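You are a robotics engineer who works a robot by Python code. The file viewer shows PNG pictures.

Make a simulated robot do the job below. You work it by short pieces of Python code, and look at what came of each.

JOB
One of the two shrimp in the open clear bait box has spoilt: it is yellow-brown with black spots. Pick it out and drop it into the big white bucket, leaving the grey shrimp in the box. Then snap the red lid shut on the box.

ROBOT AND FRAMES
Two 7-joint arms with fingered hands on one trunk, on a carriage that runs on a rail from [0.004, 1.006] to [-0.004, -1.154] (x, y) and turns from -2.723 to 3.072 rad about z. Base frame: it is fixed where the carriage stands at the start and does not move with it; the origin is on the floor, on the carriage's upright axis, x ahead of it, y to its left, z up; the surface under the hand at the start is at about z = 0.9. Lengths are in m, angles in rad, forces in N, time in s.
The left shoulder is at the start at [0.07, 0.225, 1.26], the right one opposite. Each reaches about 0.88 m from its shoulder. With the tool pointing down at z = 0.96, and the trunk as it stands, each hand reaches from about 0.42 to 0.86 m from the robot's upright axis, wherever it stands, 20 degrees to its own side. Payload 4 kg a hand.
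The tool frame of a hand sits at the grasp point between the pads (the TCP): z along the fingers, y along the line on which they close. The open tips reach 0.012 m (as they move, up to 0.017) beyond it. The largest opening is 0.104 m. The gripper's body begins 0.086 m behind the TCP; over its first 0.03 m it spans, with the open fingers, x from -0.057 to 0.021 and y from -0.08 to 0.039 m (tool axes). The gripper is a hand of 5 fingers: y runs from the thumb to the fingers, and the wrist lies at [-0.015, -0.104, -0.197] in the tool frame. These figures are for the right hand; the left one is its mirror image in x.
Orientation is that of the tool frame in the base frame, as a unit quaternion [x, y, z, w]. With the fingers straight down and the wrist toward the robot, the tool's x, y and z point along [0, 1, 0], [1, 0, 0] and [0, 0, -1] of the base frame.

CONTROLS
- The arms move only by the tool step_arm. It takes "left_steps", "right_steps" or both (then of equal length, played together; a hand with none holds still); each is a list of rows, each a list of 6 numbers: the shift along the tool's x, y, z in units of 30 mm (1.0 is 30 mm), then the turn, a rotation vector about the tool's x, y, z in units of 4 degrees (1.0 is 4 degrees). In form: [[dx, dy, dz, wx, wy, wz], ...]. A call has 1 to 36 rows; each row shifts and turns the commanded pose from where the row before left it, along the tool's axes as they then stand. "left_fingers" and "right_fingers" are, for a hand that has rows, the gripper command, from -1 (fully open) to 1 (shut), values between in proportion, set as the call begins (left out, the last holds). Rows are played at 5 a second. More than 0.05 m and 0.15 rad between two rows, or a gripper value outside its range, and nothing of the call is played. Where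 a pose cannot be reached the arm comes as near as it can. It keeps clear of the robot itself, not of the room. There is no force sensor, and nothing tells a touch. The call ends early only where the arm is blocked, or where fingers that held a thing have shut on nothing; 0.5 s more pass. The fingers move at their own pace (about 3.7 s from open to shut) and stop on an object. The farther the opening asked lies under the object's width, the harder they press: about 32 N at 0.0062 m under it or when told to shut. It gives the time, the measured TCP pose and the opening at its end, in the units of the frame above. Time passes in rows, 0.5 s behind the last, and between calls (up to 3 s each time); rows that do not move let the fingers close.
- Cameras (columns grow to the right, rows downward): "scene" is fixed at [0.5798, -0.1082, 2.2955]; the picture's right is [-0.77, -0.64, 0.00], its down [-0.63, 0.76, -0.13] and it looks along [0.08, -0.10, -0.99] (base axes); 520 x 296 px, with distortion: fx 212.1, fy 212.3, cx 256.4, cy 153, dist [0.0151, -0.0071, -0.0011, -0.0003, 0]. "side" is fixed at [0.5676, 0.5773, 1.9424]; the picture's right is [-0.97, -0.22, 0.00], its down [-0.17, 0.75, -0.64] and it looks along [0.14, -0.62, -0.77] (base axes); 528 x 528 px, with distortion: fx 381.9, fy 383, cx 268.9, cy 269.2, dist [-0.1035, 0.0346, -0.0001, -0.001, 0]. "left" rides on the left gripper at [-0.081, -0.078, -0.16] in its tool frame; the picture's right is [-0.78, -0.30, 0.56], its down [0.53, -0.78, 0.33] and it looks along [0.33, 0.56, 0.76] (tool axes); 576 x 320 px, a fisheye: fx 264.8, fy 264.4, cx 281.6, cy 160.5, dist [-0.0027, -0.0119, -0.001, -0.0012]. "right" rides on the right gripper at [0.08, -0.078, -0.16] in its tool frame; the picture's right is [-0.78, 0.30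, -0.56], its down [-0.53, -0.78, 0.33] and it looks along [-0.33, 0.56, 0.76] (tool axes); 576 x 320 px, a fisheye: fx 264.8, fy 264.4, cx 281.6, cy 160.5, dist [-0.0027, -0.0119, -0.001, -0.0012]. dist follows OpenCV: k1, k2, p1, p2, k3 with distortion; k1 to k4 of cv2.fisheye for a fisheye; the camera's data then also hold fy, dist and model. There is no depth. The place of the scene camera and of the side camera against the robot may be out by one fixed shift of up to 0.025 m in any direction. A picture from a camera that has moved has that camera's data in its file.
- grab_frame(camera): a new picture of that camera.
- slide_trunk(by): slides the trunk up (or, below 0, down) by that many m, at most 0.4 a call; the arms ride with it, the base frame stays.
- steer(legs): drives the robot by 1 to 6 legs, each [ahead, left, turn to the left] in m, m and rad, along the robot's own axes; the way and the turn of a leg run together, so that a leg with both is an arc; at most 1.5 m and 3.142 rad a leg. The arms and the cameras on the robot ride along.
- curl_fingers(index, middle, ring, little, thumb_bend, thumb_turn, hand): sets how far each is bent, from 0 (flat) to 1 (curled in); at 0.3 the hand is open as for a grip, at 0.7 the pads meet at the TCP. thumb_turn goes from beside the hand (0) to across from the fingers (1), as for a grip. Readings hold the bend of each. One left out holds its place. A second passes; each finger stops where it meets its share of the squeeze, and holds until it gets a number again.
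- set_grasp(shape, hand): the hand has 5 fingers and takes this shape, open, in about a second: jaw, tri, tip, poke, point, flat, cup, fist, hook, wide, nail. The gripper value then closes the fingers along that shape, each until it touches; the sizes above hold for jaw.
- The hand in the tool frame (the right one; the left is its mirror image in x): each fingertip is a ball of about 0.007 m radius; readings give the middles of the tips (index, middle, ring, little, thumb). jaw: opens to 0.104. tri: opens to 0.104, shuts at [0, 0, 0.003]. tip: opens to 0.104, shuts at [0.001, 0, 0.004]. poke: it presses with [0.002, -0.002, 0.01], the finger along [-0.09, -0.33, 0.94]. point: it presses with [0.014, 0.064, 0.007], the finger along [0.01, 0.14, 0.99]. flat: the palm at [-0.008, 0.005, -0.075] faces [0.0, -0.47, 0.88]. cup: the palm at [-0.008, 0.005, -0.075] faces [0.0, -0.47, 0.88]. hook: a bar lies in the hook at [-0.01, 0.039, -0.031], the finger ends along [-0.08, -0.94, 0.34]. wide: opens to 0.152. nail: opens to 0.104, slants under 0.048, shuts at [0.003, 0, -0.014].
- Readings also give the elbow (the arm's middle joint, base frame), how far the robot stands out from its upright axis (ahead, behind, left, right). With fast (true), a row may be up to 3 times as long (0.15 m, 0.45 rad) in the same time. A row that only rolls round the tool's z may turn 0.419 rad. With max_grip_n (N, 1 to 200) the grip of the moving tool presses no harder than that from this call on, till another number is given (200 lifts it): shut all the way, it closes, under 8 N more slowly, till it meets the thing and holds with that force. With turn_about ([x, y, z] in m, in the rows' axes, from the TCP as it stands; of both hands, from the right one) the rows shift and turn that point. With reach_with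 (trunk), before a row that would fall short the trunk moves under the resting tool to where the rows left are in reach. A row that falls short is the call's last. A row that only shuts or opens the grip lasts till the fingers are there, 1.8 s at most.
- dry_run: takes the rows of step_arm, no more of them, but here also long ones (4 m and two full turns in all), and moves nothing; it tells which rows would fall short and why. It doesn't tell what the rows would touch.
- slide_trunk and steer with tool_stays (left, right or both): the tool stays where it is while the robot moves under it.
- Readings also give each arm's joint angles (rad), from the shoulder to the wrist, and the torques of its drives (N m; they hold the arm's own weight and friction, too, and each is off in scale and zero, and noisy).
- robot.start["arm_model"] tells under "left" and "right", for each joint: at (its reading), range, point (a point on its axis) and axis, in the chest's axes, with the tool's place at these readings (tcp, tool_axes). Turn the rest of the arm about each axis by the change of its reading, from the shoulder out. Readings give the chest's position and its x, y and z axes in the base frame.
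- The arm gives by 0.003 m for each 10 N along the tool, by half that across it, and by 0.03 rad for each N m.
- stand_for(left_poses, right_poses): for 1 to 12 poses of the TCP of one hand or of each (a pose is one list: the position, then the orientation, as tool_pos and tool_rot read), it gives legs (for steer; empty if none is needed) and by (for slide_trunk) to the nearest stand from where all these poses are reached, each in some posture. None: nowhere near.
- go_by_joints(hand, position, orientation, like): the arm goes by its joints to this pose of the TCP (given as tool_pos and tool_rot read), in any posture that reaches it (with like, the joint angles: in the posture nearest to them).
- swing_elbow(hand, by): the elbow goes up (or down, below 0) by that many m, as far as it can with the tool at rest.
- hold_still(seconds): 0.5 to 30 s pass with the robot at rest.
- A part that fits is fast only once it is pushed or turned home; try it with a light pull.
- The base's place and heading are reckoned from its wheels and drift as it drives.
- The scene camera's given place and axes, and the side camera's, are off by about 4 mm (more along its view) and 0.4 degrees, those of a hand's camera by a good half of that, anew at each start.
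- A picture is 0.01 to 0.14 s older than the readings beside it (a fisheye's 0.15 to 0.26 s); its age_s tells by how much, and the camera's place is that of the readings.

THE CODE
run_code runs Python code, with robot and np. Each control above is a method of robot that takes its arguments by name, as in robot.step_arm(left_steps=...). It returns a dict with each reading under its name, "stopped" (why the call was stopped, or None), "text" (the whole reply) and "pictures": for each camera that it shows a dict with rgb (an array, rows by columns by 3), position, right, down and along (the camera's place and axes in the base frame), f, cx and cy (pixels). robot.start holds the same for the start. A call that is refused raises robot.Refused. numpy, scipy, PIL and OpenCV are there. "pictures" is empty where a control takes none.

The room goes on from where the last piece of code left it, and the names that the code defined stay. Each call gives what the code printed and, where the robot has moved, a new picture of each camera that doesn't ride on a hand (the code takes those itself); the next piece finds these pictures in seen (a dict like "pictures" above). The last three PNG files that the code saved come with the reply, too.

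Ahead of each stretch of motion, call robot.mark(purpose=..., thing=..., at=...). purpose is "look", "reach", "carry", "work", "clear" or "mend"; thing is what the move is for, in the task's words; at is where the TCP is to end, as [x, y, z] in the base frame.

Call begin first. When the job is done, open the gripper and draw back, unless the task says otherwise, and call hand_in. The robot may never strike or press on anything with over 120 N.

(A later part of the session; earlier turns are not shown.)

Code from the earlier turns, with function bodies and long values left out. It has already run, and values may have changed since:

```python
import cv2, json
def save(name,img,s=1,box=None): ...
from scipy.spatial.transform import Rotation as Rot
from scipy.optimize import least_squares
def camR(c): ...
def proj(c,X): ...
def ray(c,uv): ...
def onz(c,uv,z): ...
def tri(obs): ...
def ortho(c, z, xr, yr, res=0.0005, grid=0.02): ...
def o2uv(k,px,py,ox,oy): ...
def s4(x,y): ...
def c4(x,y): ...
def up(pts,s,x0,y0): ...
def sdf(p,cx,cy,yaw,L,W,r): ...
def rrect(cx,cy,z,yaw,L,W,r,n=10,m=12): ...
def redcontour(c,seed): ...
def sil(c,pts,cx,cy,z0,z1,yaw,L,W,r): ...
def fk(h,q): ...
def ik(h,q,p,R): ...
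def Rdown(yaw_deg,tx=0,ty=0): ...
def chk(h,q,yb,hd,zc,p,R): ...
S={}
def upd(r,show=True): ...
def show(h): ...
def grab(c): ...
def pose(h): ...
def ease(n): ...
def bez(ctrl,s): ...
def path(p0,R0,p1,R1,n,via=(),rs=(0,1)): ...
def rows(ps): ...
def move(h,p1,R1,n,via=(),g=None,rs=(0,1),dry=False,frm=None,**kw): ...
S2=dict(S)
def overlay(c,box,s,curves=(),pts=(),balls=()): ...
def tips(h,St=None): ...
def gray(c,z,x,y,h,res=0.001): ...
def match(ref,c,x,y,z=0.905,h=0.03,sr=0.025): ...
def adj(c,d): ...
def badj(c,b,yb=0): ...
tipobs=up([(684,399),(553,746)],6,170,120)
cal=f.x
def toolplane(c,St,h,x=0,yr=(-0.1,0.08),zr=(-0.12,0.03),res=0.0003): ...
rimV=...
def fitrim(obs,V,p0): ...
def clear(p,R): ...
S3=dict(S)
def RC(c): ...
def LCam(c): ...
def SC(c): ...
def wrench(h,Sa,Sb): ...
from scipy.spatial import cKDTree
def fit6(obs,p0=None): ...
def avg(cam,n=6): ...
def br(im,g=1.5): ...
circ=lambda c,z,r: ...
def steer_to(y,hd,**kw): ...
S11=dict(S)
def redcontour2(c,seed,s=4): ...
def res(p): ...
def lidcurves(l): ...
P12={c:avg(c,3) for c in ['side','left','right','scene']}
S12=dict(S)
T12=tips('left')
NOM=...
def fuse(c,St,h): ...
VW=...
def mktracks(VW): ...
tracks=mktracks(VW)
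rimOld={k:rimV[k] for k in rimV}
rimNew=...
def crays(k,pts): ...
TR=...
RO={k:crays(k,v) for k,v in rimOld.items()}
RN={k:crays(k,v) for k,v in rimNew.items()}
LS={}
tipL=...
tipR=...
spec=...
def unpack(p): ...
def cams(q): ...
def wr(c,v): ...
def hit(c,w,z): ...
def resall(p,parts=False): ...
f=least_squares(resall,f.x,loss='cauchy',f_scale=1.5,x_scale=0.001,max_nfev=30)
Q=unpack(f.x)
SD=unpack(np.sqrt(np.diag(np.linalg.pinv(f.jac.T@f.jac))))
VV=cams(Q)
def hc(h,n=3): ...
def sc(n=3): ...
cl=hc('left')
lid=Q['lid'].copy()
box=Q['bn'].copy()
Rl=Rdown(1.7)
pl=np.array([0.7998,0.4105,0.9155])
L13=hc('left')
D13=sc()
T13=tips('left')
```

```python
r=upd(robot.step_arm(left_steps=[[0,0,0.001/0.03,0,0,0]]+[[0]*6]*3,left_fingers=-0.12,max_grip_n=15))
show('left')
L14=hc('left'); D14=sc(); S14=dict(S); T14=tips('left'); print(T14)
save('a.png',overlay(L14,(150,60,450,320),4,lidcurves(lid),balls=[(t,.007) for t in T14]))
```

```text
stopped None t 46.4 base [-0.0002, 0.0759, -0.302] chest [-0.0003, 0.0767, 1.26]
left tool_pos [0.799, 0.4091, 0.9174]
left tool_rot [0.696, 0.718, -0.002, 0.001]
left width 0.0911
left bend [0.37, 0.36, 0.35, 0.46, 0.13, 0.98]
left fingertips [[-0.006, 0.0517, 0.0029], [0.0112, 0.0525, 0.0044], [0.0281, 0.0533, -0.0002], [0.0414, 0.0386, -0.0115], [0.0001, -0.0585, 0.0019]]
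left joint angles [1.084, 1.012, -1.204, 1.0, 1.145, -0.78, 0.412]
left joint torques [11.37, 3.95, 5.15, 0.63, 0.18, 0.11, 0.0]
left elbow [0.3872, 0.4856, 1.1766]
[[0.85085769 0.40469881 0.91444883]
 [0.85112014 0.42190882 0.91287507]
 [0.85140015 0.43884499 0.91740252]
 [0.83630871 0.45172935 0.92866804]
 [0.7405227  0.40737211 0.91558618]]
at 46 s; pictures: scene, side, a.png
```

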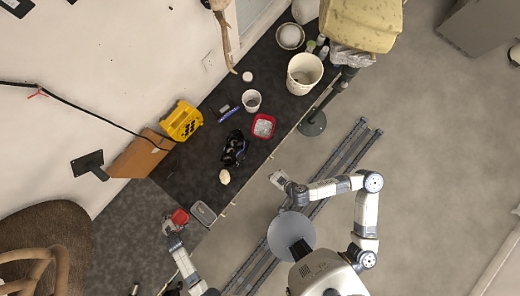

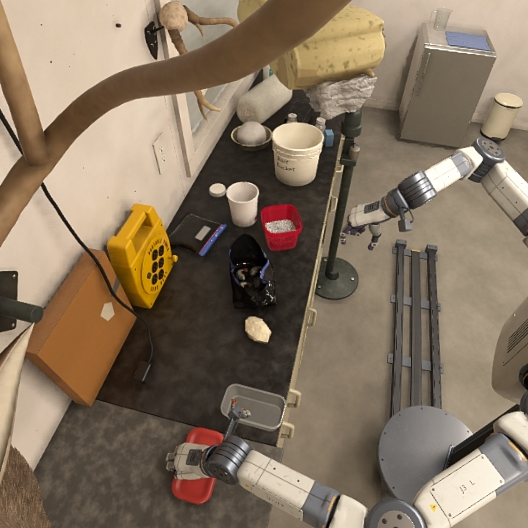

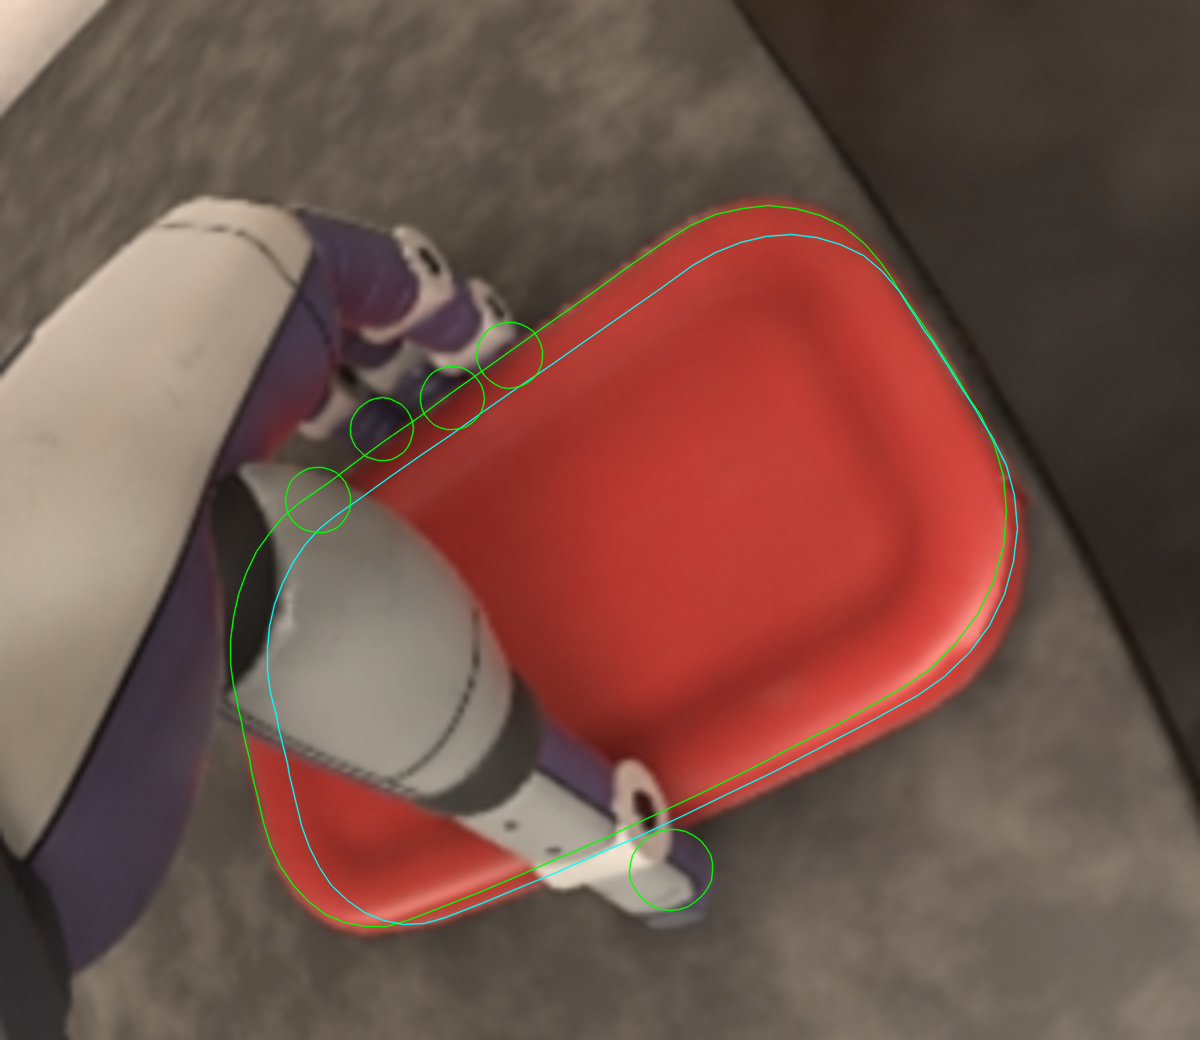

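```python
r=upd(robot.curl_fingers(little=0.3,hand='left'))
show('left'); print(r['text'][:200], S['left_shape'])
L15=hc('left'); S15=dict(S); T15=tips('left'); print(T15)
save('a.png',overlay(L15,(150,60,450,320),4,lidcurves(lid),balls=[(t,.007) for t in T15]))
```

```text
stopped None t 47.3 base [-0.0002, 0.0759, -0.302] chest [-0.0001, 0.0769, 1.26]
left tool_pos [0.7987, 0.4104, 0.9156]
left tool_rot [0.696, 0.718, -0.002, 0.0]
left width 0.0945
left bend [0.36, 0.35, 0.35, 0.37, 0.34, 0.98]
left fingertips [[-0.0056, 0.0523, 0.0027], [0.0112, 0.0525, 0.0044], [0.0281, 0.0533, -0.0002], [0.0416, 0.051, -0.0158], [0.0, -0.0583, 0.0025]]
left joint angles [1.082, 1.012, -1.206, 1.0, 1.145, -0.78, 0.414]
left joint torques [11.74, 4.66, 5.73, 1.01, 0.0, 0.36, 0.09]
left elbow [0.3867, 0.4865, 1.1769]
time: 47.3
left_tool_pos: [0.7987, 0.4104, 0.9156]
left_tool_rot: [0.696, 0.718, -0.002, 0.0]
left_width: 0.0945
left_shape: fingers
left_bend: [0.36, 0.35, 0.35, 0.37, 0.34, 0.98]
left_fingertips: [[ fingers
[[0.8511412  0.40642181 0.9127654 ]
 [0.85081365 0.42321495 0.91101806]
 [0.85110025 0.4401448  0.91556868]
 [0.84842477 0.45361147 0.93113757]
 [0.74042149 0.40857935 0.91326747]]
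at 47 s; pictures: scene, side, a.png
```

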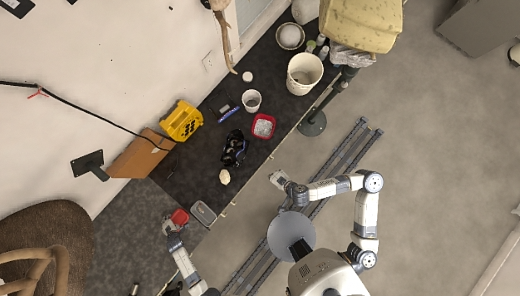

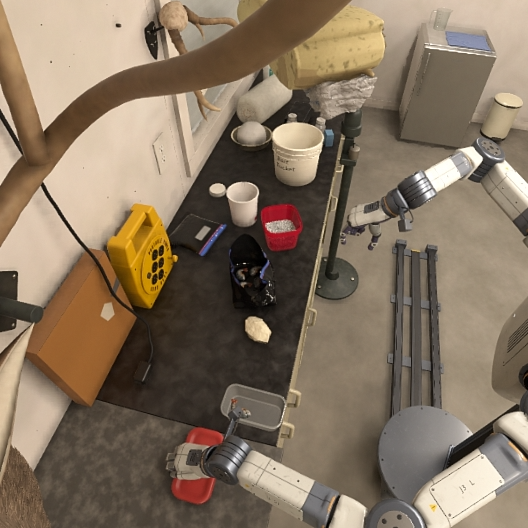

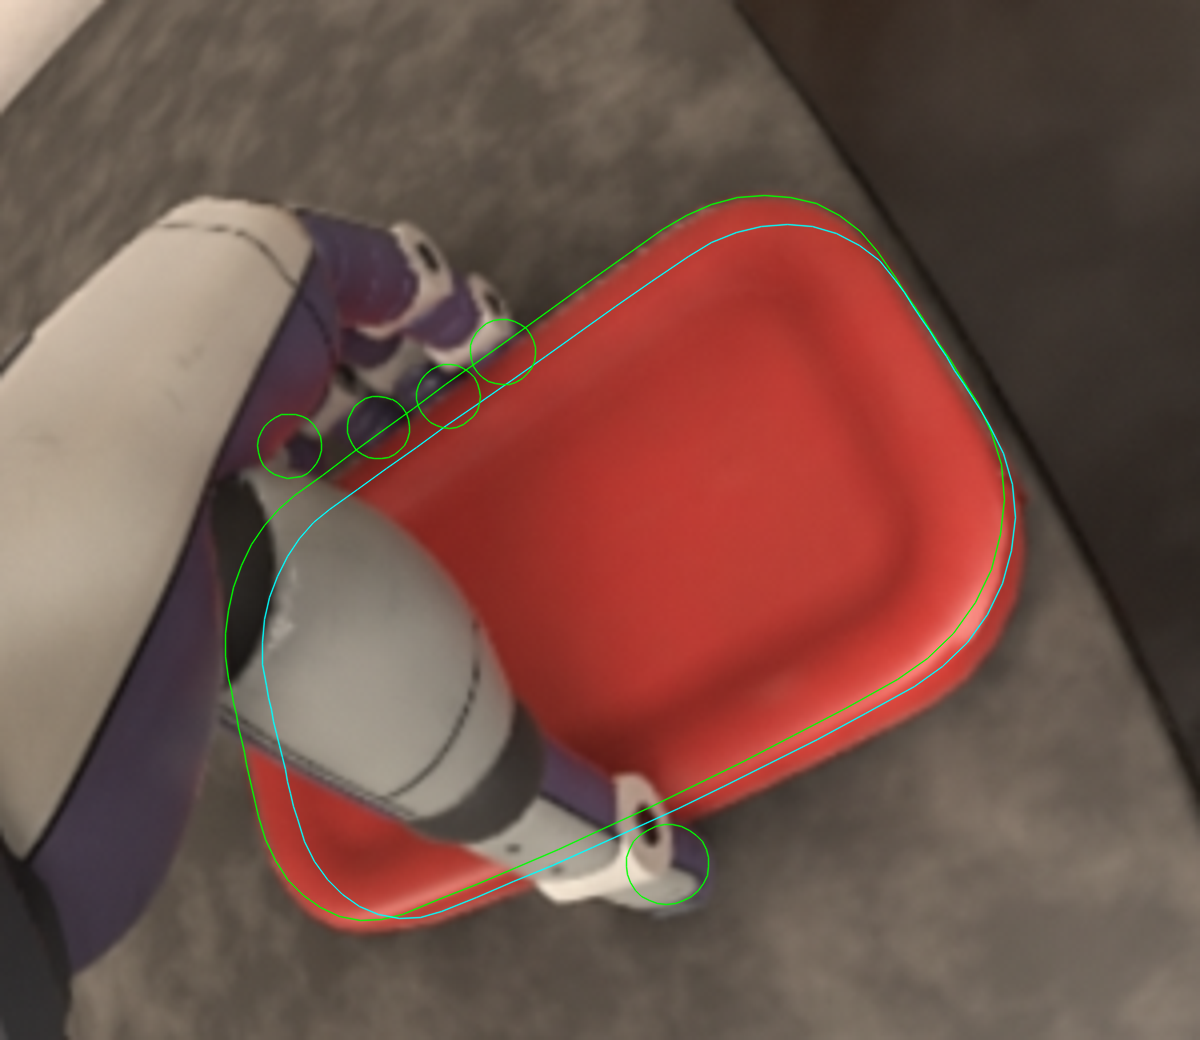

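```python
r=upd(robot.curl_fingers(index=0.43,middle=0.42,ring=0.41,thumb_bend=0.42,hand='left'))
show('left')
L15=hc('left'); D15=sc(); S15=dict(S); T15=tips('left'); print(T15)
save('a.png',overlay(L15,(150,60,450,320),4,lidcurves(lid),balls=[(t,.007) for t in T15]))
```

```text
stopped None t 48.2 base [-0.0002, 0.0759, -0.302] chest [0.0002, 0.077, 1.2599]
left tool_pos [0.8, 0.41, 0.9138]
left tool_rot [0.696, 0.718, -0.001, 0.001]
left width 0.0937
left bend [0.35, 0.35, 0.36, 0.31, 0.38, 0.97]
left fingertips [[-0.0058, 0.0538, 0.003], [0.0109, 0.0527, 0.0042], [0.0285, 0.0523, -0.0001], [0.0432, 0.0558, -0.0186], [-0.0021, -0.0569, 0.0017]]
left joint angles [1.08, 1.012, -1.206, 1.002, 1.141, -0.775, 0.419]
left joint torques [12.62, 5.28, 6.44, 1.3, -0.07, 0.55, 0.1]
left elbow [0.3867, 0.4865, 1.1769]
[[0.85395453 0.40586805 0.91081405]
 [0.85233558 0.42252229 0.90956687]
 [0.85138805 0.44011342 0.9138171 ]
 [0.85442823 0.45496745 0.93227529]
 [0.74319295 0.40612607 0.91210845]]
at 48 s; pictures: scene, side, a.png
```

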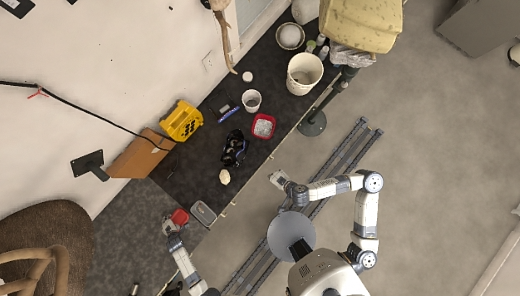

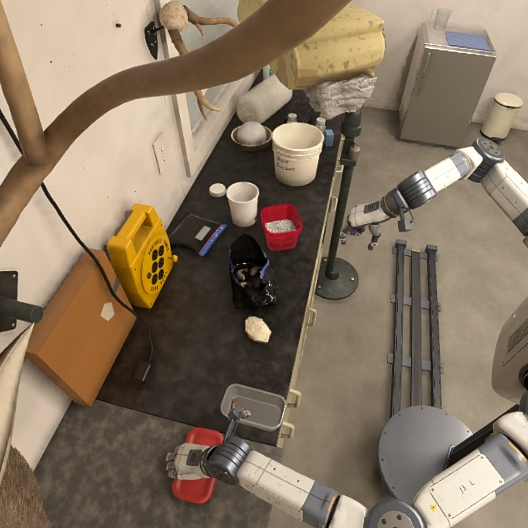

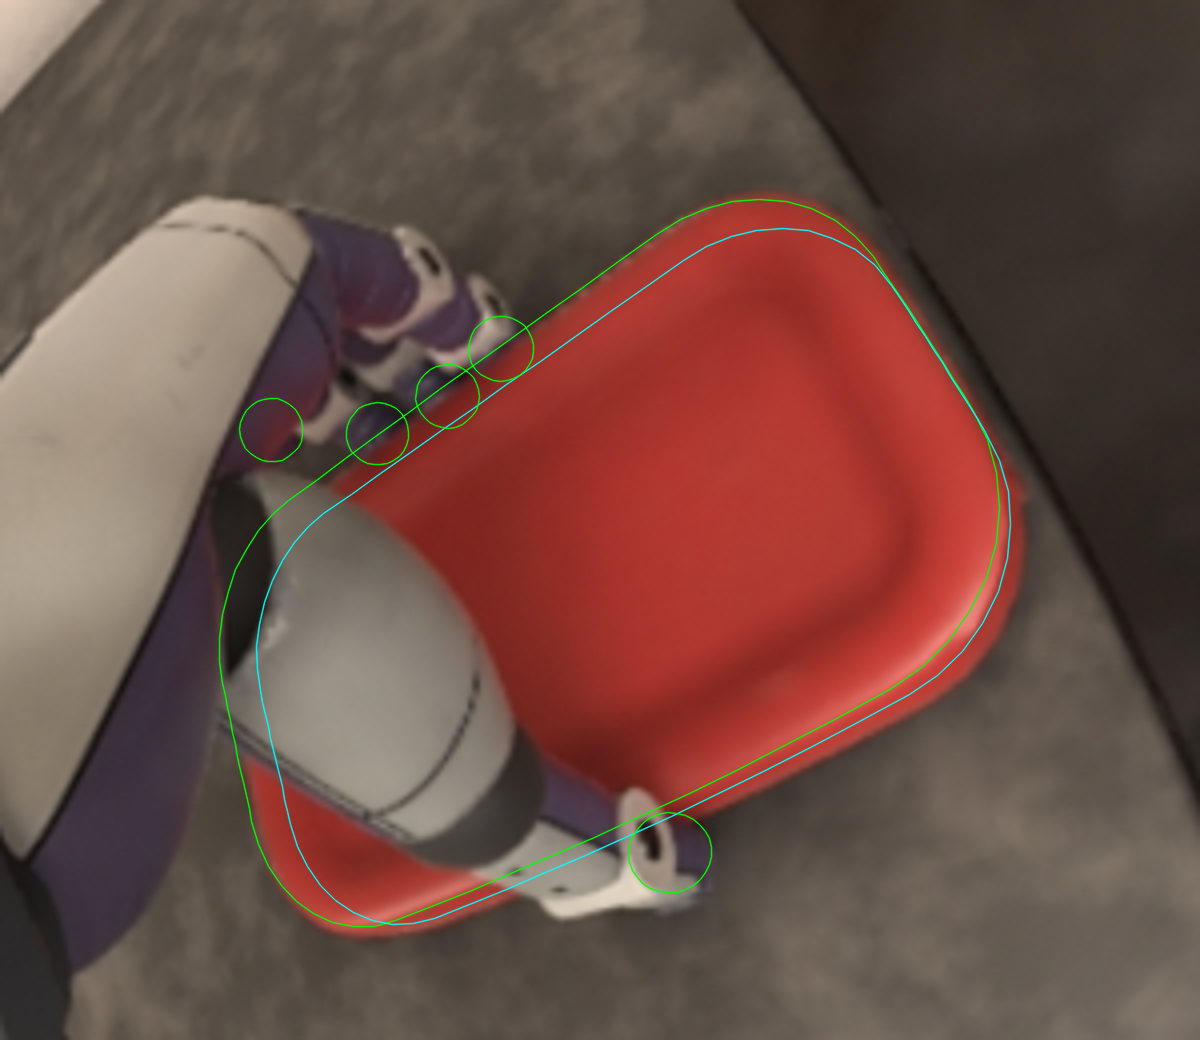

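```python
def redmask(c):
    im=c['rgb'].astype(float); return (im[...,0]-1.25*im[...,1])>40
robot.mark(purpose='carry',thing='red lid',at=[0.696,0.252,0.962])
pc=np.array([0.7996,0.4103,0.9148]); Rc=Rdown(1.8)
p1=pc+[0,0,0.04]
r=move('left',p1,Rc,5,frm=(pc,Rc))
c=grab('left'); a,b=redmask(c),redmask(L15); iou=(a&b).sum()/(a|b).sum(); print('iou',iou)
if iou>0.94 and r['stopped'] is None:
    p2=np.array([0.712,0.252,1.03]); R2=Rdown(-92.6)
    r=move('left',p2,R2,17,via=[[0.795,0.40,1.05],[0.74,0.28,1.05]],frm=(p1,Rc))
show('left')
save('a.png',grab('left')['rgb'],2)
```

```text
stopped None t 49.7 base [-0.0002, 0.0759, -0.302] chest [0.0002, 0.0777, 1.2599]
err [-0.0006 -0.0011 -0.0008] [-0.24  0.08  0.06] w 0.0937
iou 0.9448368111289459
stopped None t 53.6 base [-0.0002, 0.0759, -0.302] chest [0.0002, 0.0779, 1.2601]
err [ 0.0001 -0.001   0.    ] [-0.   -0.11  0.08] w 0.0937
left tool_pos [0.7121, 0.251, 1.03]
left tool_rot [1.0, -0.022, 0.001, 0.0]
left width 0.0937
left bend [0.35, 0.35, 0.36, 0.31, 0.38, 0.97]
left fingertips [[-0.0058, 0.0538, 0.003], [0.0109, 0.0527, 0.0042], [0.0285, 0.0523, -0.0001], [0.0432, 0.0558, -0.0186], [-0.0021, -0.0569, 0.0017]]
left joint angles [1.257, 0.866, -1.044, 0.965, 1.861, -1.489, -1.276]
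left joint torques [15.46, 2.39, 6.58, 2.13, 0.89, 0.21, 0.08]
left elbow [0.42, 0.4415, 1.1986]
at 54 s; pictures: scene, side, a.png
```

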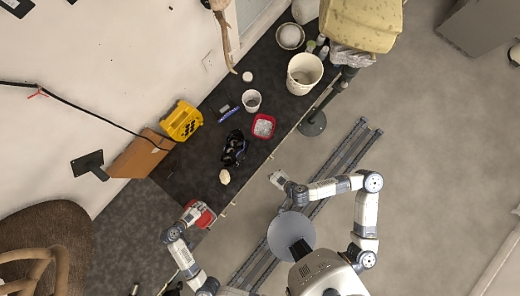

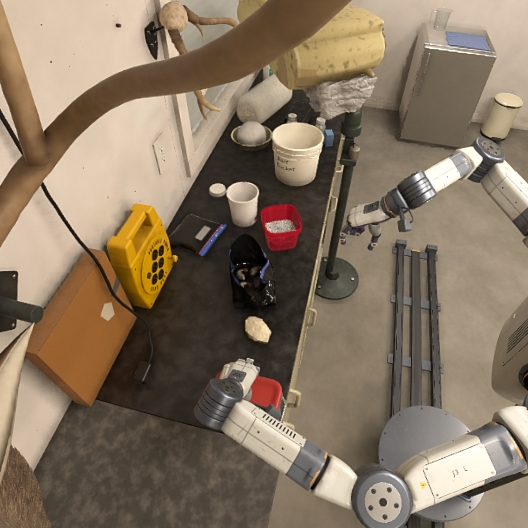

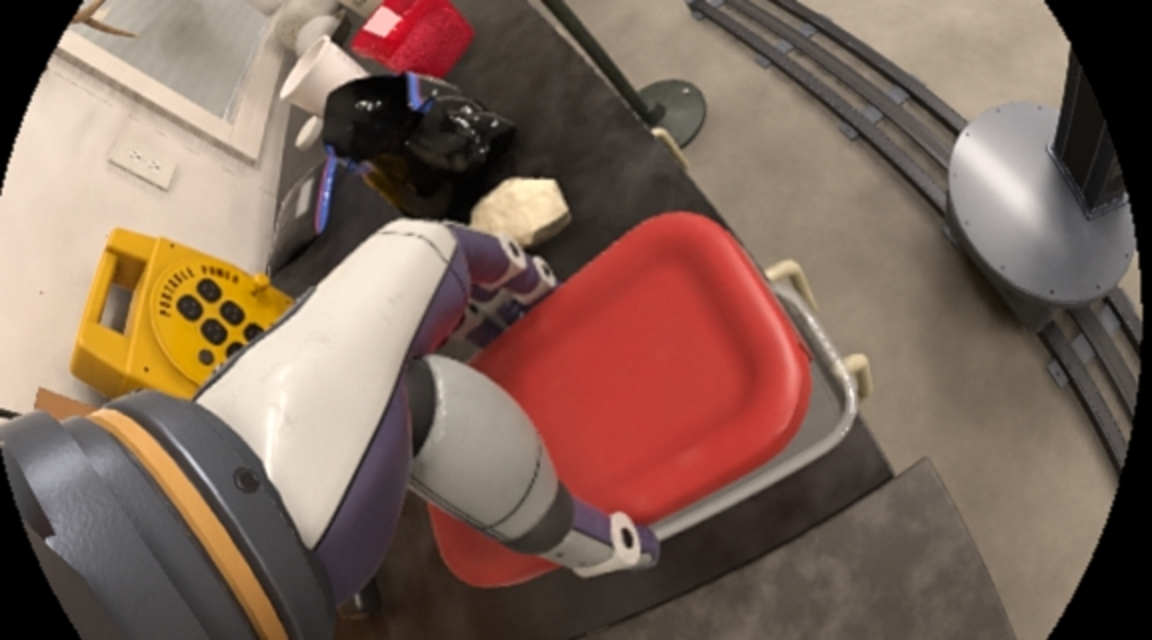

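```python
L16=hc('left',5); R16=hc('right',5); D16=sc(); S16=dict(S)
TC=adj(NOM['left'],Q['l'])
def lidedge(c,s=4):
    im=c['rgb'].astype(np.float32)
    m=cv2.resize((im[...,0]-1.2*im[...,1]),None,fx=s,fy=s,interpolation=cv2.INTER_CUBIC)
    mx=cv2.dilate(m,cv2.getStructuringElement(cv2.MORPH_ELLIPSE,(5*s+1,5*s+1)))
    mask=((m>0.5*mx)&(m>25)).astype(np.uint8)
    cs,_=cv2.findContours(mask,cv2.RETR_EXTERNAL,cv2.CHAIN_APPROX_NONE)
    u=np.concatenate([(k[:,0]+.5)/s-.5 for k in cs if cv2.contourArea(k)>300*s*s and k[:,0,1].mean()>80*s])
    poly=np.array([(200,165),(240,178),(262,195),(295,240),(335,252),(335,295),(275,292),(265,280),(205,255)],np.float32)
    keep=[cv2.pointPolygonTest(poly,(float(x),float(y)),True)<-3 for x,y in u]
    return u[keep]
E15=lidedge(L15); E16=lidedge(L16); E13=lidedge(L13)
# shape from the level views
vs=[(L13,np.array([ray(L13,u) for u in E13[::12]]),1.0)]+[(VV[k],wr(VV[k],LS[k]),1.0) for k in('l12','r3','r7','r2')]
def res(p):
    out=[]
    for i,(c,v,w) in enumerate(vs):
        d=p[8+2*i:10+2*i]; out+=list(sil(c,v,p[0]+d[0],p[1]+d[1],p[7],p[2],*p[3:7])/0.0005)+list(d/0.0004)
    return np.array(out)
f=least_squares(res,np.r_[lid,np.zeros(10)],loss='cauchy',x_scale=0.001); print(f.x.round(4),np.median(abs(f.fun))); lid2=f.x[:8]
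LH=lid2[2]-lid2[7]
def fitlid(E,p0,fix=()):
    v=np.array([ray(TC,u) for u in E[::5]])
    def res(p):
        R=Rot.from_euler('xyz',p[3:]).as_matrix()
        return np.r_[sil({'position':R.T@(TC['position']-p[:3])},v@R,0,0,0,LH,0,*lid2[4:7])/0.0004,[(p[i]-p0[i])*0 for i in fix]]
    free=[i for i in range(6) if i not in fix]
    def full(x): p=np.array(p0,float); p[free]=x; return p
    f=least_squares(lambda x:res(full(x)),np.array(p0)[free],loss='cauchy',x_scale=0.001); p=full(f.x)
    print(p[:3].round(4),np.degrees(p[3:]).round(2),np.median(abs(f.fun)).round(2)); return p
a15=fitlid(E15,[0.003,-0.002,0.9148-lid2[2],0,0,0],fix=(2,3,4))
b15=fitlid(E15,a15); b16=fitlid(E16,a15)
def lidc(p): return [Rot.from_euler('xyz',p[3:]).apply(rrect(0,0,z,0,*lid2[4:7]))+p[:3] for z in(0,LH)]
p,R=pose('left')
im=overlay(L16,(200,90,450,310),5,[rrect(*box)]+[k@R.T+p for k in lidc(b16)])
for u in E15[::10]: cv2.circle(im,tuple(np.round((u-[200,90]+.5)*5-.5).astype(int).tolist()),1,(255,255,255),-1)
save('a.png',im)
save('b.png',np.hstack([overlay(R16,(15,0,125,80),6,[rrect(*box)]+[k@R.T+p for k in lidc(b16)]),overlay(D16,(190,350,300,430),6,[rrect(*box)]+[k@R.T+p for k in lidc(b16)])]))
```

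```text
[ 0.7992  0.4129  0.9172  1.6049  0.1669  0.0995  0.0311  0.9057 -0.0002  0.     -0.     -0.0001 -0.0002 -0.0001  0.0002 -0.0001  0.0004  0.0004] 1.4070813715173907
[ 0.0025 -0.001  -0.0024] [0.   0.   0.25] 2.56
[ 0.0025 -0.0013 -0.0041] [ 1.37 -1.23  0.42] 1.51
[-0.0673 -0.0159 -0.0873] [-50.26  74.61 -49.84] 5.82
at 54 s; pictures: a.png, b.png
```

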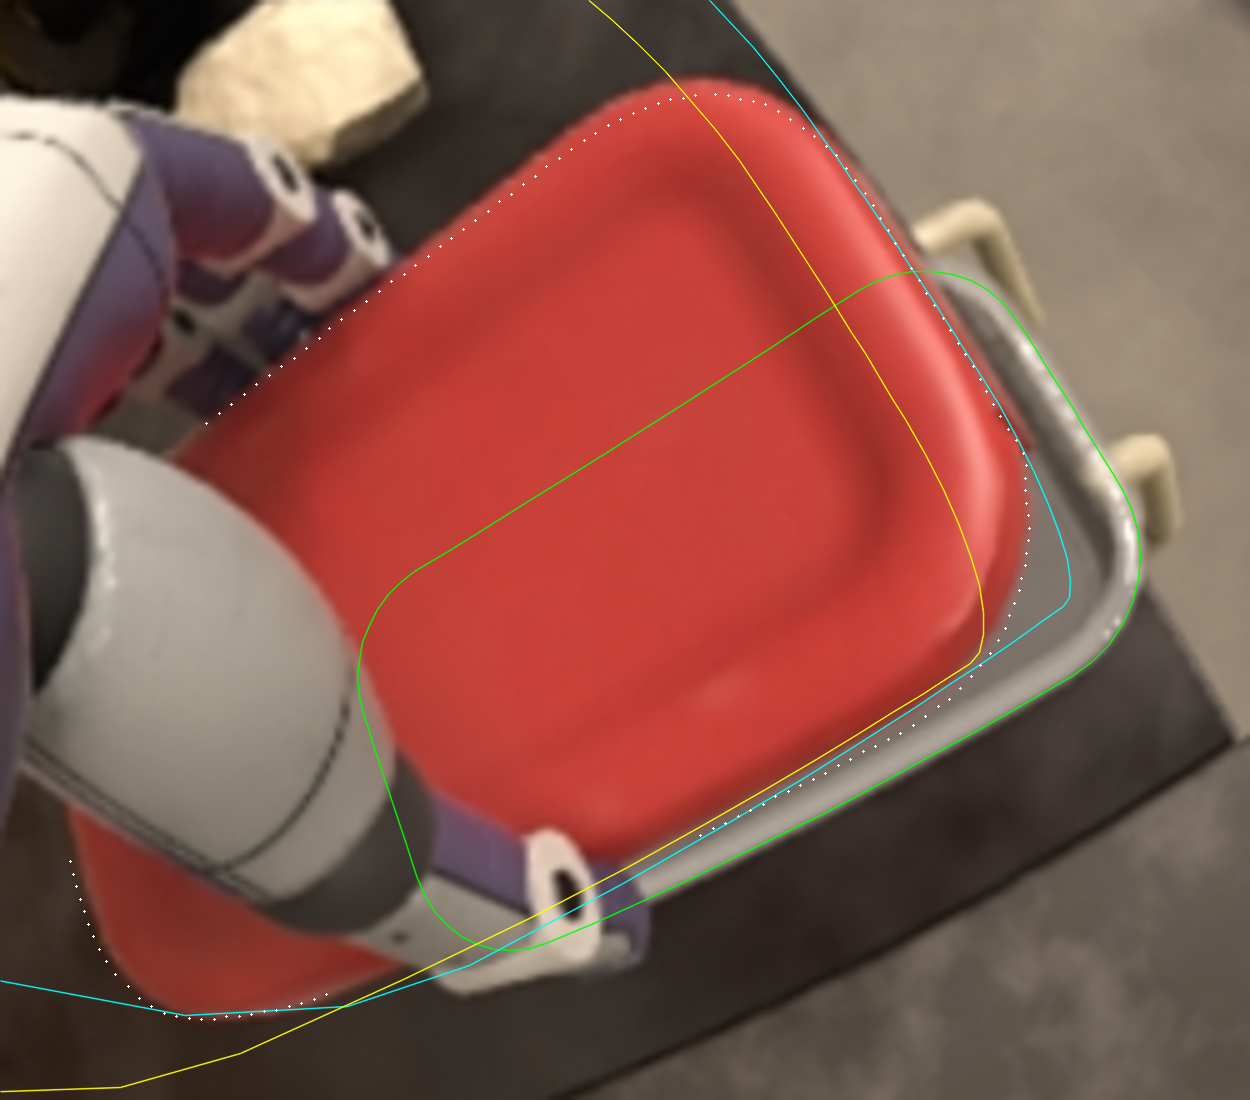

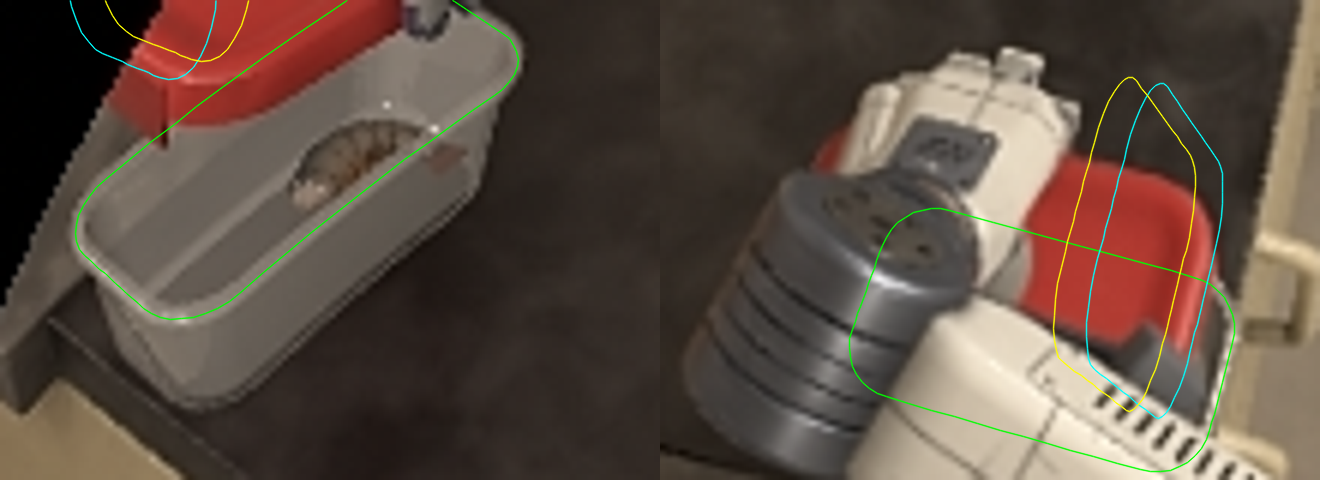

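```python
def lidedge2(c):
    u=lidedge(c); return u[(u[:,0]>205)&(u[:,1]>90)]
E16=lidedge2(L16)
# differential fit: the level outline as a rigid 3-D curve
v15=np.array([ray(TC,u) for u in E15])
zs=np.linspace(a15[2],a15[2]+LH,2)
Xs=[hit(TC,v15,z) for z in zs]; ds=np.array([sdf(X,a15[0],a15[1],a15[5],*lid2[4:7]) for X in Xs])
w=1/(1+np.exp((ds[1]-ds[0])/0.0005)); C15=Xs[0]*(1-w[:,None])+Xs[1]*w[:,None]
def diffit(E,ctr=np.array([0.0025,-0.001,0.003])):
    tr=cKDTree(E); C=C15[::4]
    def res(p):
        uv=proj(TC,Rot.from_euler('xyz',p[3:]).apply(C-ctr)+ctr+p[:3]); d,i=tr.query(uv)
        t=E[np.clip(i+8,0,len(E)-1)]-E[np.clip(i-8,0,len(E)-1)]; t/=np.linalg.norm(t,axis=1)[:,None]+1e-9; e=uv-E[i]
        return np.r_[(t[:,0]*e[:,1]-t[:,1]*e[:,0])/0.5,p[:3]/0.001]
    f=least_squares(res,np.zeros(6),loss='soft_l1',x_scale=[.001]*3+[.01]*3); print(f.x[:3].round(4),np.degrees(f.x[3:]).round(2),np.median(abs(f.fun)).round(2)); return f.x
d16=diffit(E16); b16=fitlid(E16,b15)
rim16=up([(935,272),(985,300),(1030,360),(1080,435),(1115,500),(1126,555),(1110,622),(1060,668),(950,725),(800,803),(670,868)],5,200,90)
X=np.array([onz(L16,u,box[2]) for u in rim16])
f=least_squares(lambda p:sdf(X,*p,*box[4:]),[box[0],box[1],box[3]]); print('box from left cam',f.x.round(4),np.std(f.fun), 'cam-implied TCP',L16['position']-pose('left')[1]@TC['position'])
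e16=a15+d16
im=overlay(L16,(200,90,450,310),4,[rrect(f.x[0],f.x[1],box[2],f.x[2],*box[4:])]+[k@R.T+L16['position']-R@TC['position'] for k in lidc(e16)])
save('a.png',im)
save('b.png',np.hstack([overlay(R16,(15,0,125,80),6,[rrect(*box)]+[k@R.T+p for k in lidc(e16)]),overlay(D16,(190,350,300,430),6,[rrect(*box)]+[k@R.T+p for k in lidc(e16)])]))
save('c.png',br(np.hstack([ortho(L13,0.912,(0.73,0.87),(0.31,0.51),0.0003,0.01),ortho(VV['l12'],0.912,(0.73,0.87),(0.31,0.51),0.0003,0.01)]),1.2))
```

```text
[-0. -0. -0.] [-0. -0. -0.] 5.7
[ 0.0021 -0.0005 -0.0051] [ 2.62 -3.67 -0.21] 0.45
box from left cam [ 0.6993  0.2514 -0.0616] 0.0005656895421828023 cam-implied TCP [0.71129494 0.25050835 1.02998114]
at 54 s; pictures: a.png, b.png, c.png
```

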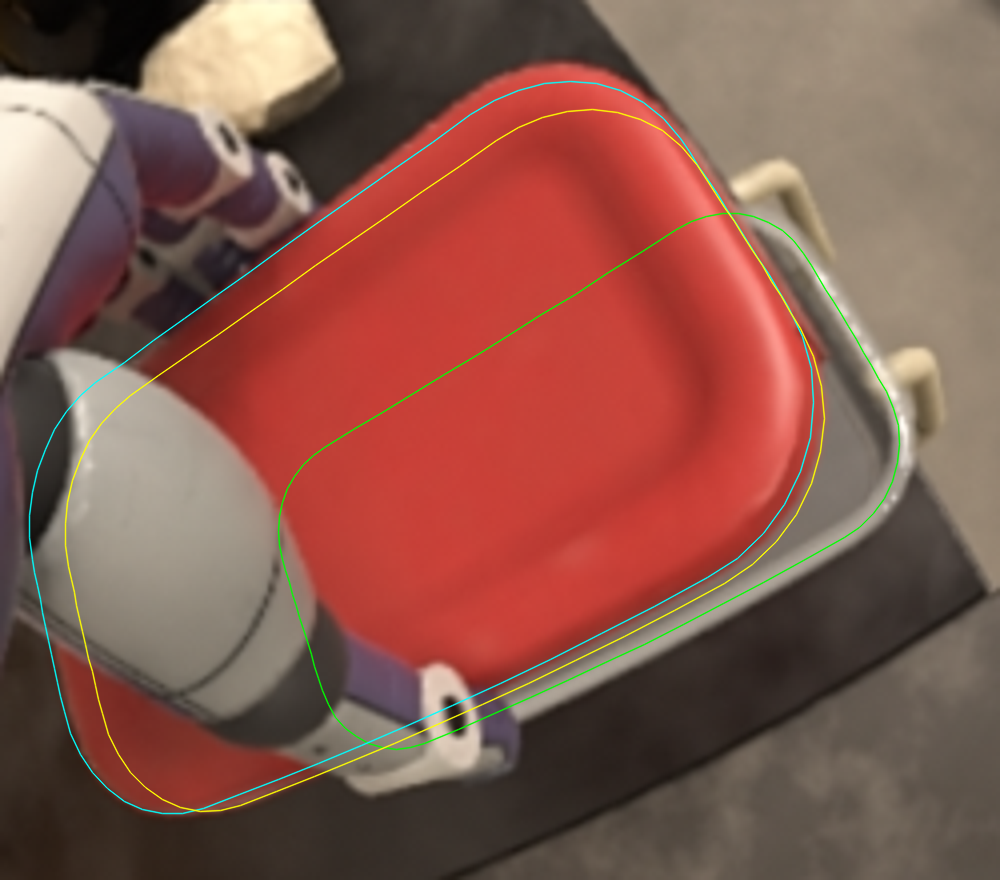

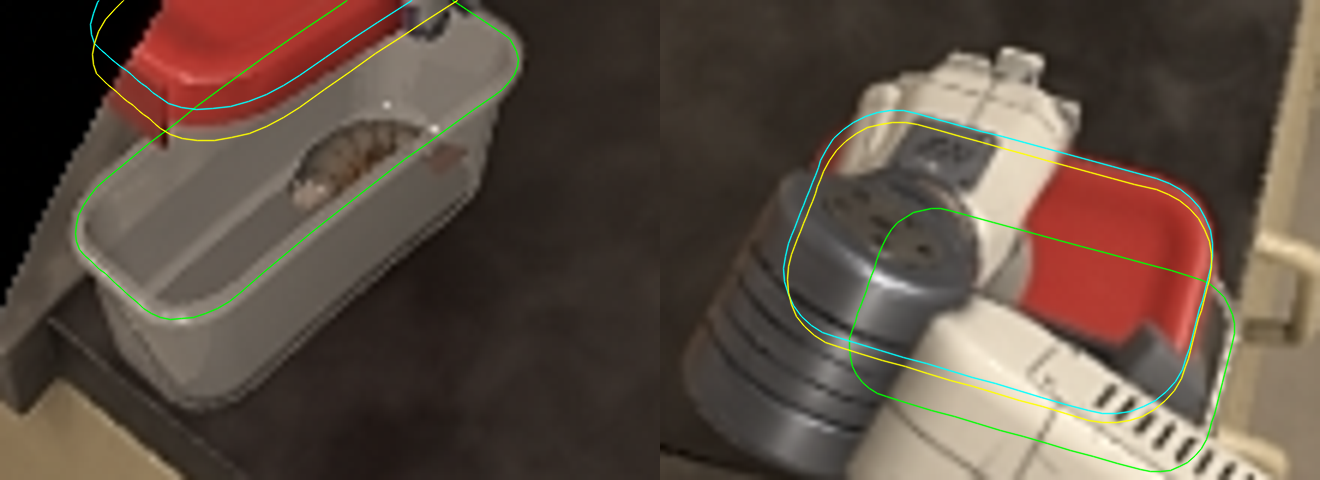

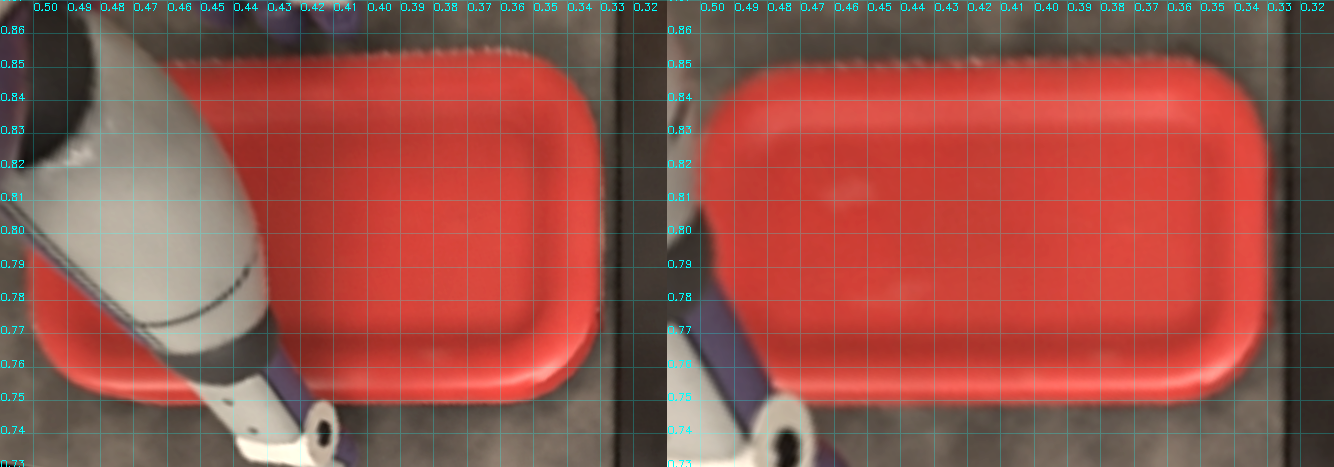

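```python
def sil6(cpos,v,p,shape):
    # p: centre of the skirt's lower edge and xyz angles, lid z up; shape L,W,r,H,top inset
    R=Rot.from_euler('xyz',p[3:]).as_matrix() if len(p)==6 else p[1]
    o=R.T@(cpos-(p[:3] if len(p)==6 else p[0])); w=v@R; L,W,r,H=shape[:4]; e=0.0025
    lv=[(0,0),((H-e)/2,0)]+[(H-e+e*np.sin(a),e*(1-np.cos(a))) for a in np.linspace(0,np.pi/2,5)]
    return np.min([sdf(o+w*((z-o[2])/w[:,2])[:,None],0,0,0,L,W,r)+i for z,i in lv],0)
def res(p):
    out=[]
    for i,(c,v,w) in enumerate(vs):
        d=p[10+3*i:13+3*i]; out+=list(sil6(c['position']+d,v,p[:6],p[6:10])/0.0005)+list(d/0.0005)
    return np.array(out)
f=least_squares(res,np.r_[0.7995,0.413,0.904,0,0.035,1.59,0.168,0.097,0.029,0.014,np.zeros(15)],loss='soft_l1',x_scale=0.001)
print(f.x.round(4),np.degrees(f.x[3:6]),np.median(abs(f.fun))); LSH=f.x[6:10]
def inhand(E):
    v=np.array([ray(TC,u) for u in E[::5]])
    f=least_squares(lambda p:sil6(TC['position'],v,(p[:3],Rot.from_euler('xyz',p[3:]).as_matrix()@np.diag([1,-1,-1])),LSH)/0.0004,[0.002,-0.001,0.009,0.02,-0.05,0.001],loss='cauchy',x_scale=[.001]*3+[.01]*3)
    print('in hand',f.x[:3].round(4),np.degrees(f.x[3:]).round(2),np.median(abs(f.fun)).round(2),np.sqrt(np.diag(np.linalg.inv(f.jac.T@f.jac))).round(4)); return f.x
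h13=inhand(E13); h15=inhand(E15); h16=inhand(E16)
def lidw(h,p,R): return [(Rot.from_euler('xyz',h[3:]).apply(rrect(0,0,-z,0,*LSH[:3]))+h[:3])@R.T+p for z in(0,LSH[3]-0.001)]
pt=L16['position']-R@TC['position']
save('a.png',overlay(L16,(200,90,450,310),4,lidw(h16,pt,R)))
save('b.png',br(np.hstack([overlay(R16,(15,0,125,80),6,lidw(h16,pt,R),balls=[(t,.007) for t in tips('left')]),overlay(D16,(190,350,300,430),6,lidw(h16,pt,R))]),1.3))
```

```text
[ 0.5815  0.3046  1.1319 -0.2441 -0.3445  1.6446  0.0714  0.0025 -0.0326  0.0252 -0.1379 -0.0504  0.054  -0.1326  0.0001 -0.0317  0.0102 -0.0014
  0.0385  0.0008  0.0004 -0.      0.0001  0.0122 -0.0421] [-13.98809393 -19.73738924  94.22957169] 0.36702734621971156
code39:18: RuntimeWarning: invalid value encountered in sqrt
  print('in hand',f.x[:3].round(4),np.degrees(f.x[3:]).round(2),np.median(abs(f.fun)).round(2),np.sqrt(np.diag(np.linalg.inv(f.jac.T@f.jac))).round(4)); return f.x
in hand [-0.0804 -0.0723 -0.1417] [-20.22  -8.72   5.53] 0.01 [   nan    nan    nan 0.0151 0.1253 0.0393]
in hand [-0.0597 -0.0755 -0.1372] [-5.46 30.38 -6.58] 1.0 [6156.6995  710.6202 3633.4607    0.0087    0.025     0.0135]
in hand [-0.0522 -0.061  -0.1748] [-60.05  22.99  37.59] 0.17 [0.0027 0.0032 0.0055 0.117  0.1684 0.111 ]
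at 54 s; pictures: a.png, b.png
```

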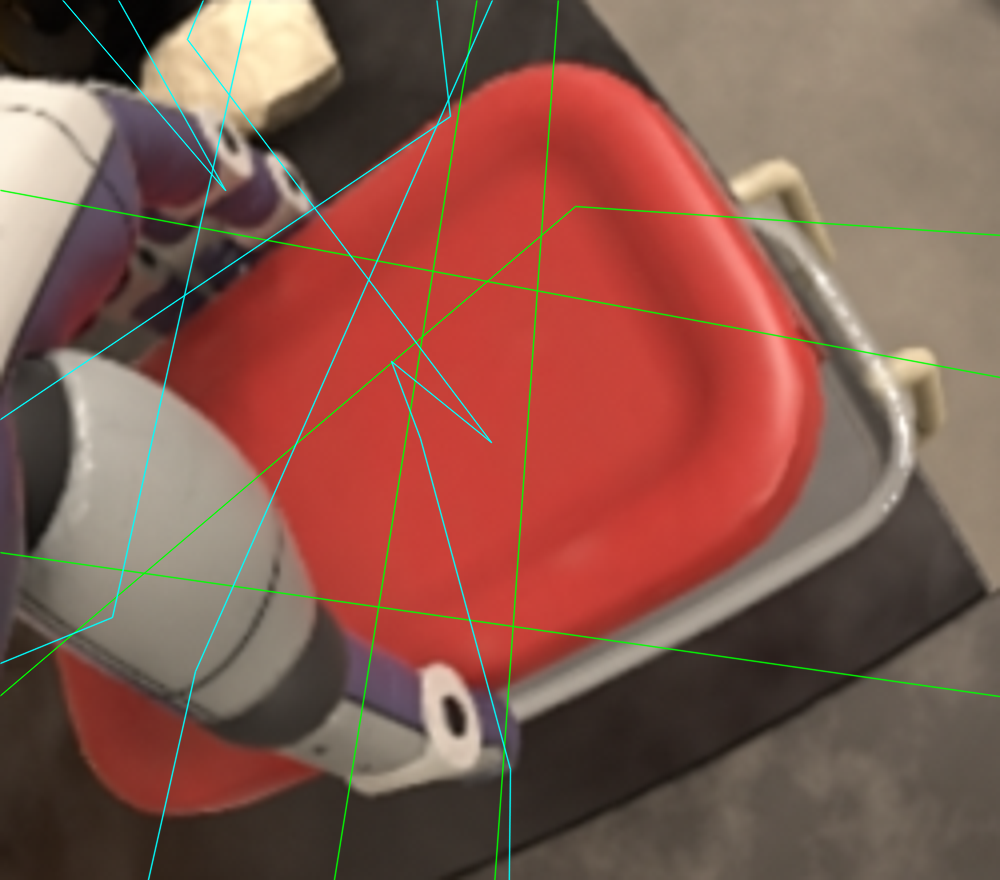

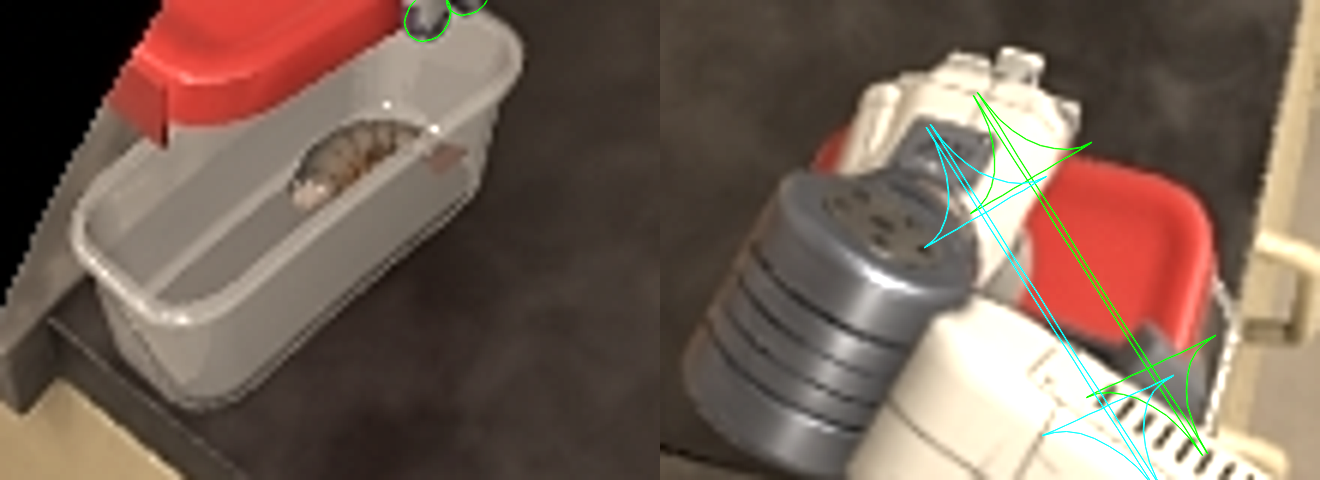

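```python
x0=np.r_[0.7995,0.413,0.904,0,0.035,1.59,0.168,0.097,0.029,0.014]
vs2=[]
for c,v,w in vs+[(VV[k],wr(VV[k],LS[k]),1.0) for k in('r1',)]:
    k=abs(sil6(c['position'],v,x0[:6],x0[6:10]))<0.005; vs2.append((c,v[k])); print(k.sum(),len(k),end='; ')
def res(p):
    out=[]
    for i,(c,v) in enumerate(vs2):
        d=p[10+3*i:13+3*i]; out+=list(sil6(c['position']+d,v,p[:6],p[6:10])/np.linalg.norm(c['position']-p[:3])/0.003)+list(d/0.0003)
    return np.array(out)
xx=np.r_[x0,np.zeros(3*len(vs2))]; bd=np.r_[[.006]*3,[.08]*3,[.007]*4,[.002]*(3*len(vs2))]
f=least_squares(res,xx,loss='cauchy',x_scale=bd,bounds=(xx-bd,xx+bd))
print(f.x.round(4),np.degrees(f.x[3:6]),np.median(abs(f.fun))); LSH=f.x[6:10]
def inhand(E):
    v=np.array([ray(TC,u) for u in E[::5]]); x=np.array([0.002,-0.001,0.009,0.02,-0.05,0.001]); bd=np.array([.01]*3+[.12]*3)
    g=lambda p,v:sil6(TC['position'],v,(p[:3],Rot.from_euler('xyz',p[3:]).as_matrix()@np.diag([1,-1,-1])),LSH)
    v=v[abs(g(x,v))<0.007]
    f=least_squares(lambda p:g(p,v)/0.0004,x,loss='cauchy',x_scale=bd,bounds=(x-bd,x+bd))
    print('in hand',f.x[:3].round(4),np.degrees(f.x[3:]).round(2),np.median(abs(f.fun)).round(2)); return f.x
h13=inhand(E13); h15=inhand(E15); h16=inhand(E16)
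save('a.png',overlay(L16,(200,90,450,310),4,lidw(h16,pt,R)))
save('b.png',br(np.hstack([overlay(R16,(15,0,125,80),6,lidw(h16,pt,R),balls=[(t,.007) for t in tips('left')]),overlay(D16,(190,350,300,430),6,lidw(h16,pt,R))]),1.3))
```

```text
118 207; 49 51; 53 53; 51 51; 47 53; 52 52; [ 0.7994  0.4138  0.904   0.0026  0.0545  1.5677  0.1695  0.0975  0.0299  0.0163  0.0001 -0.0006  0.0009  0.     -0.     -0.      0.      0.0001
 -0.     -0.      0.0001 -0.0001 -0.      0.      0.     -0.     -0.      0.    ] [ 0.14658435  3.12385757 89.82492557] 0.18728504655048653
in hand [0.0041 0.0005 0.0135] [ 0.14 -3.02  2.08] 0.29
in hand [ 0.0036 -0.0016  0.0109] [ 0.21 -3.03  0.96] 0.28
in hand [ 0.0027 -0.0007  0.0106] [ 0.41 -4.3  -0.07] 0.25
at 54 s; pictures: a.png, b.png
```

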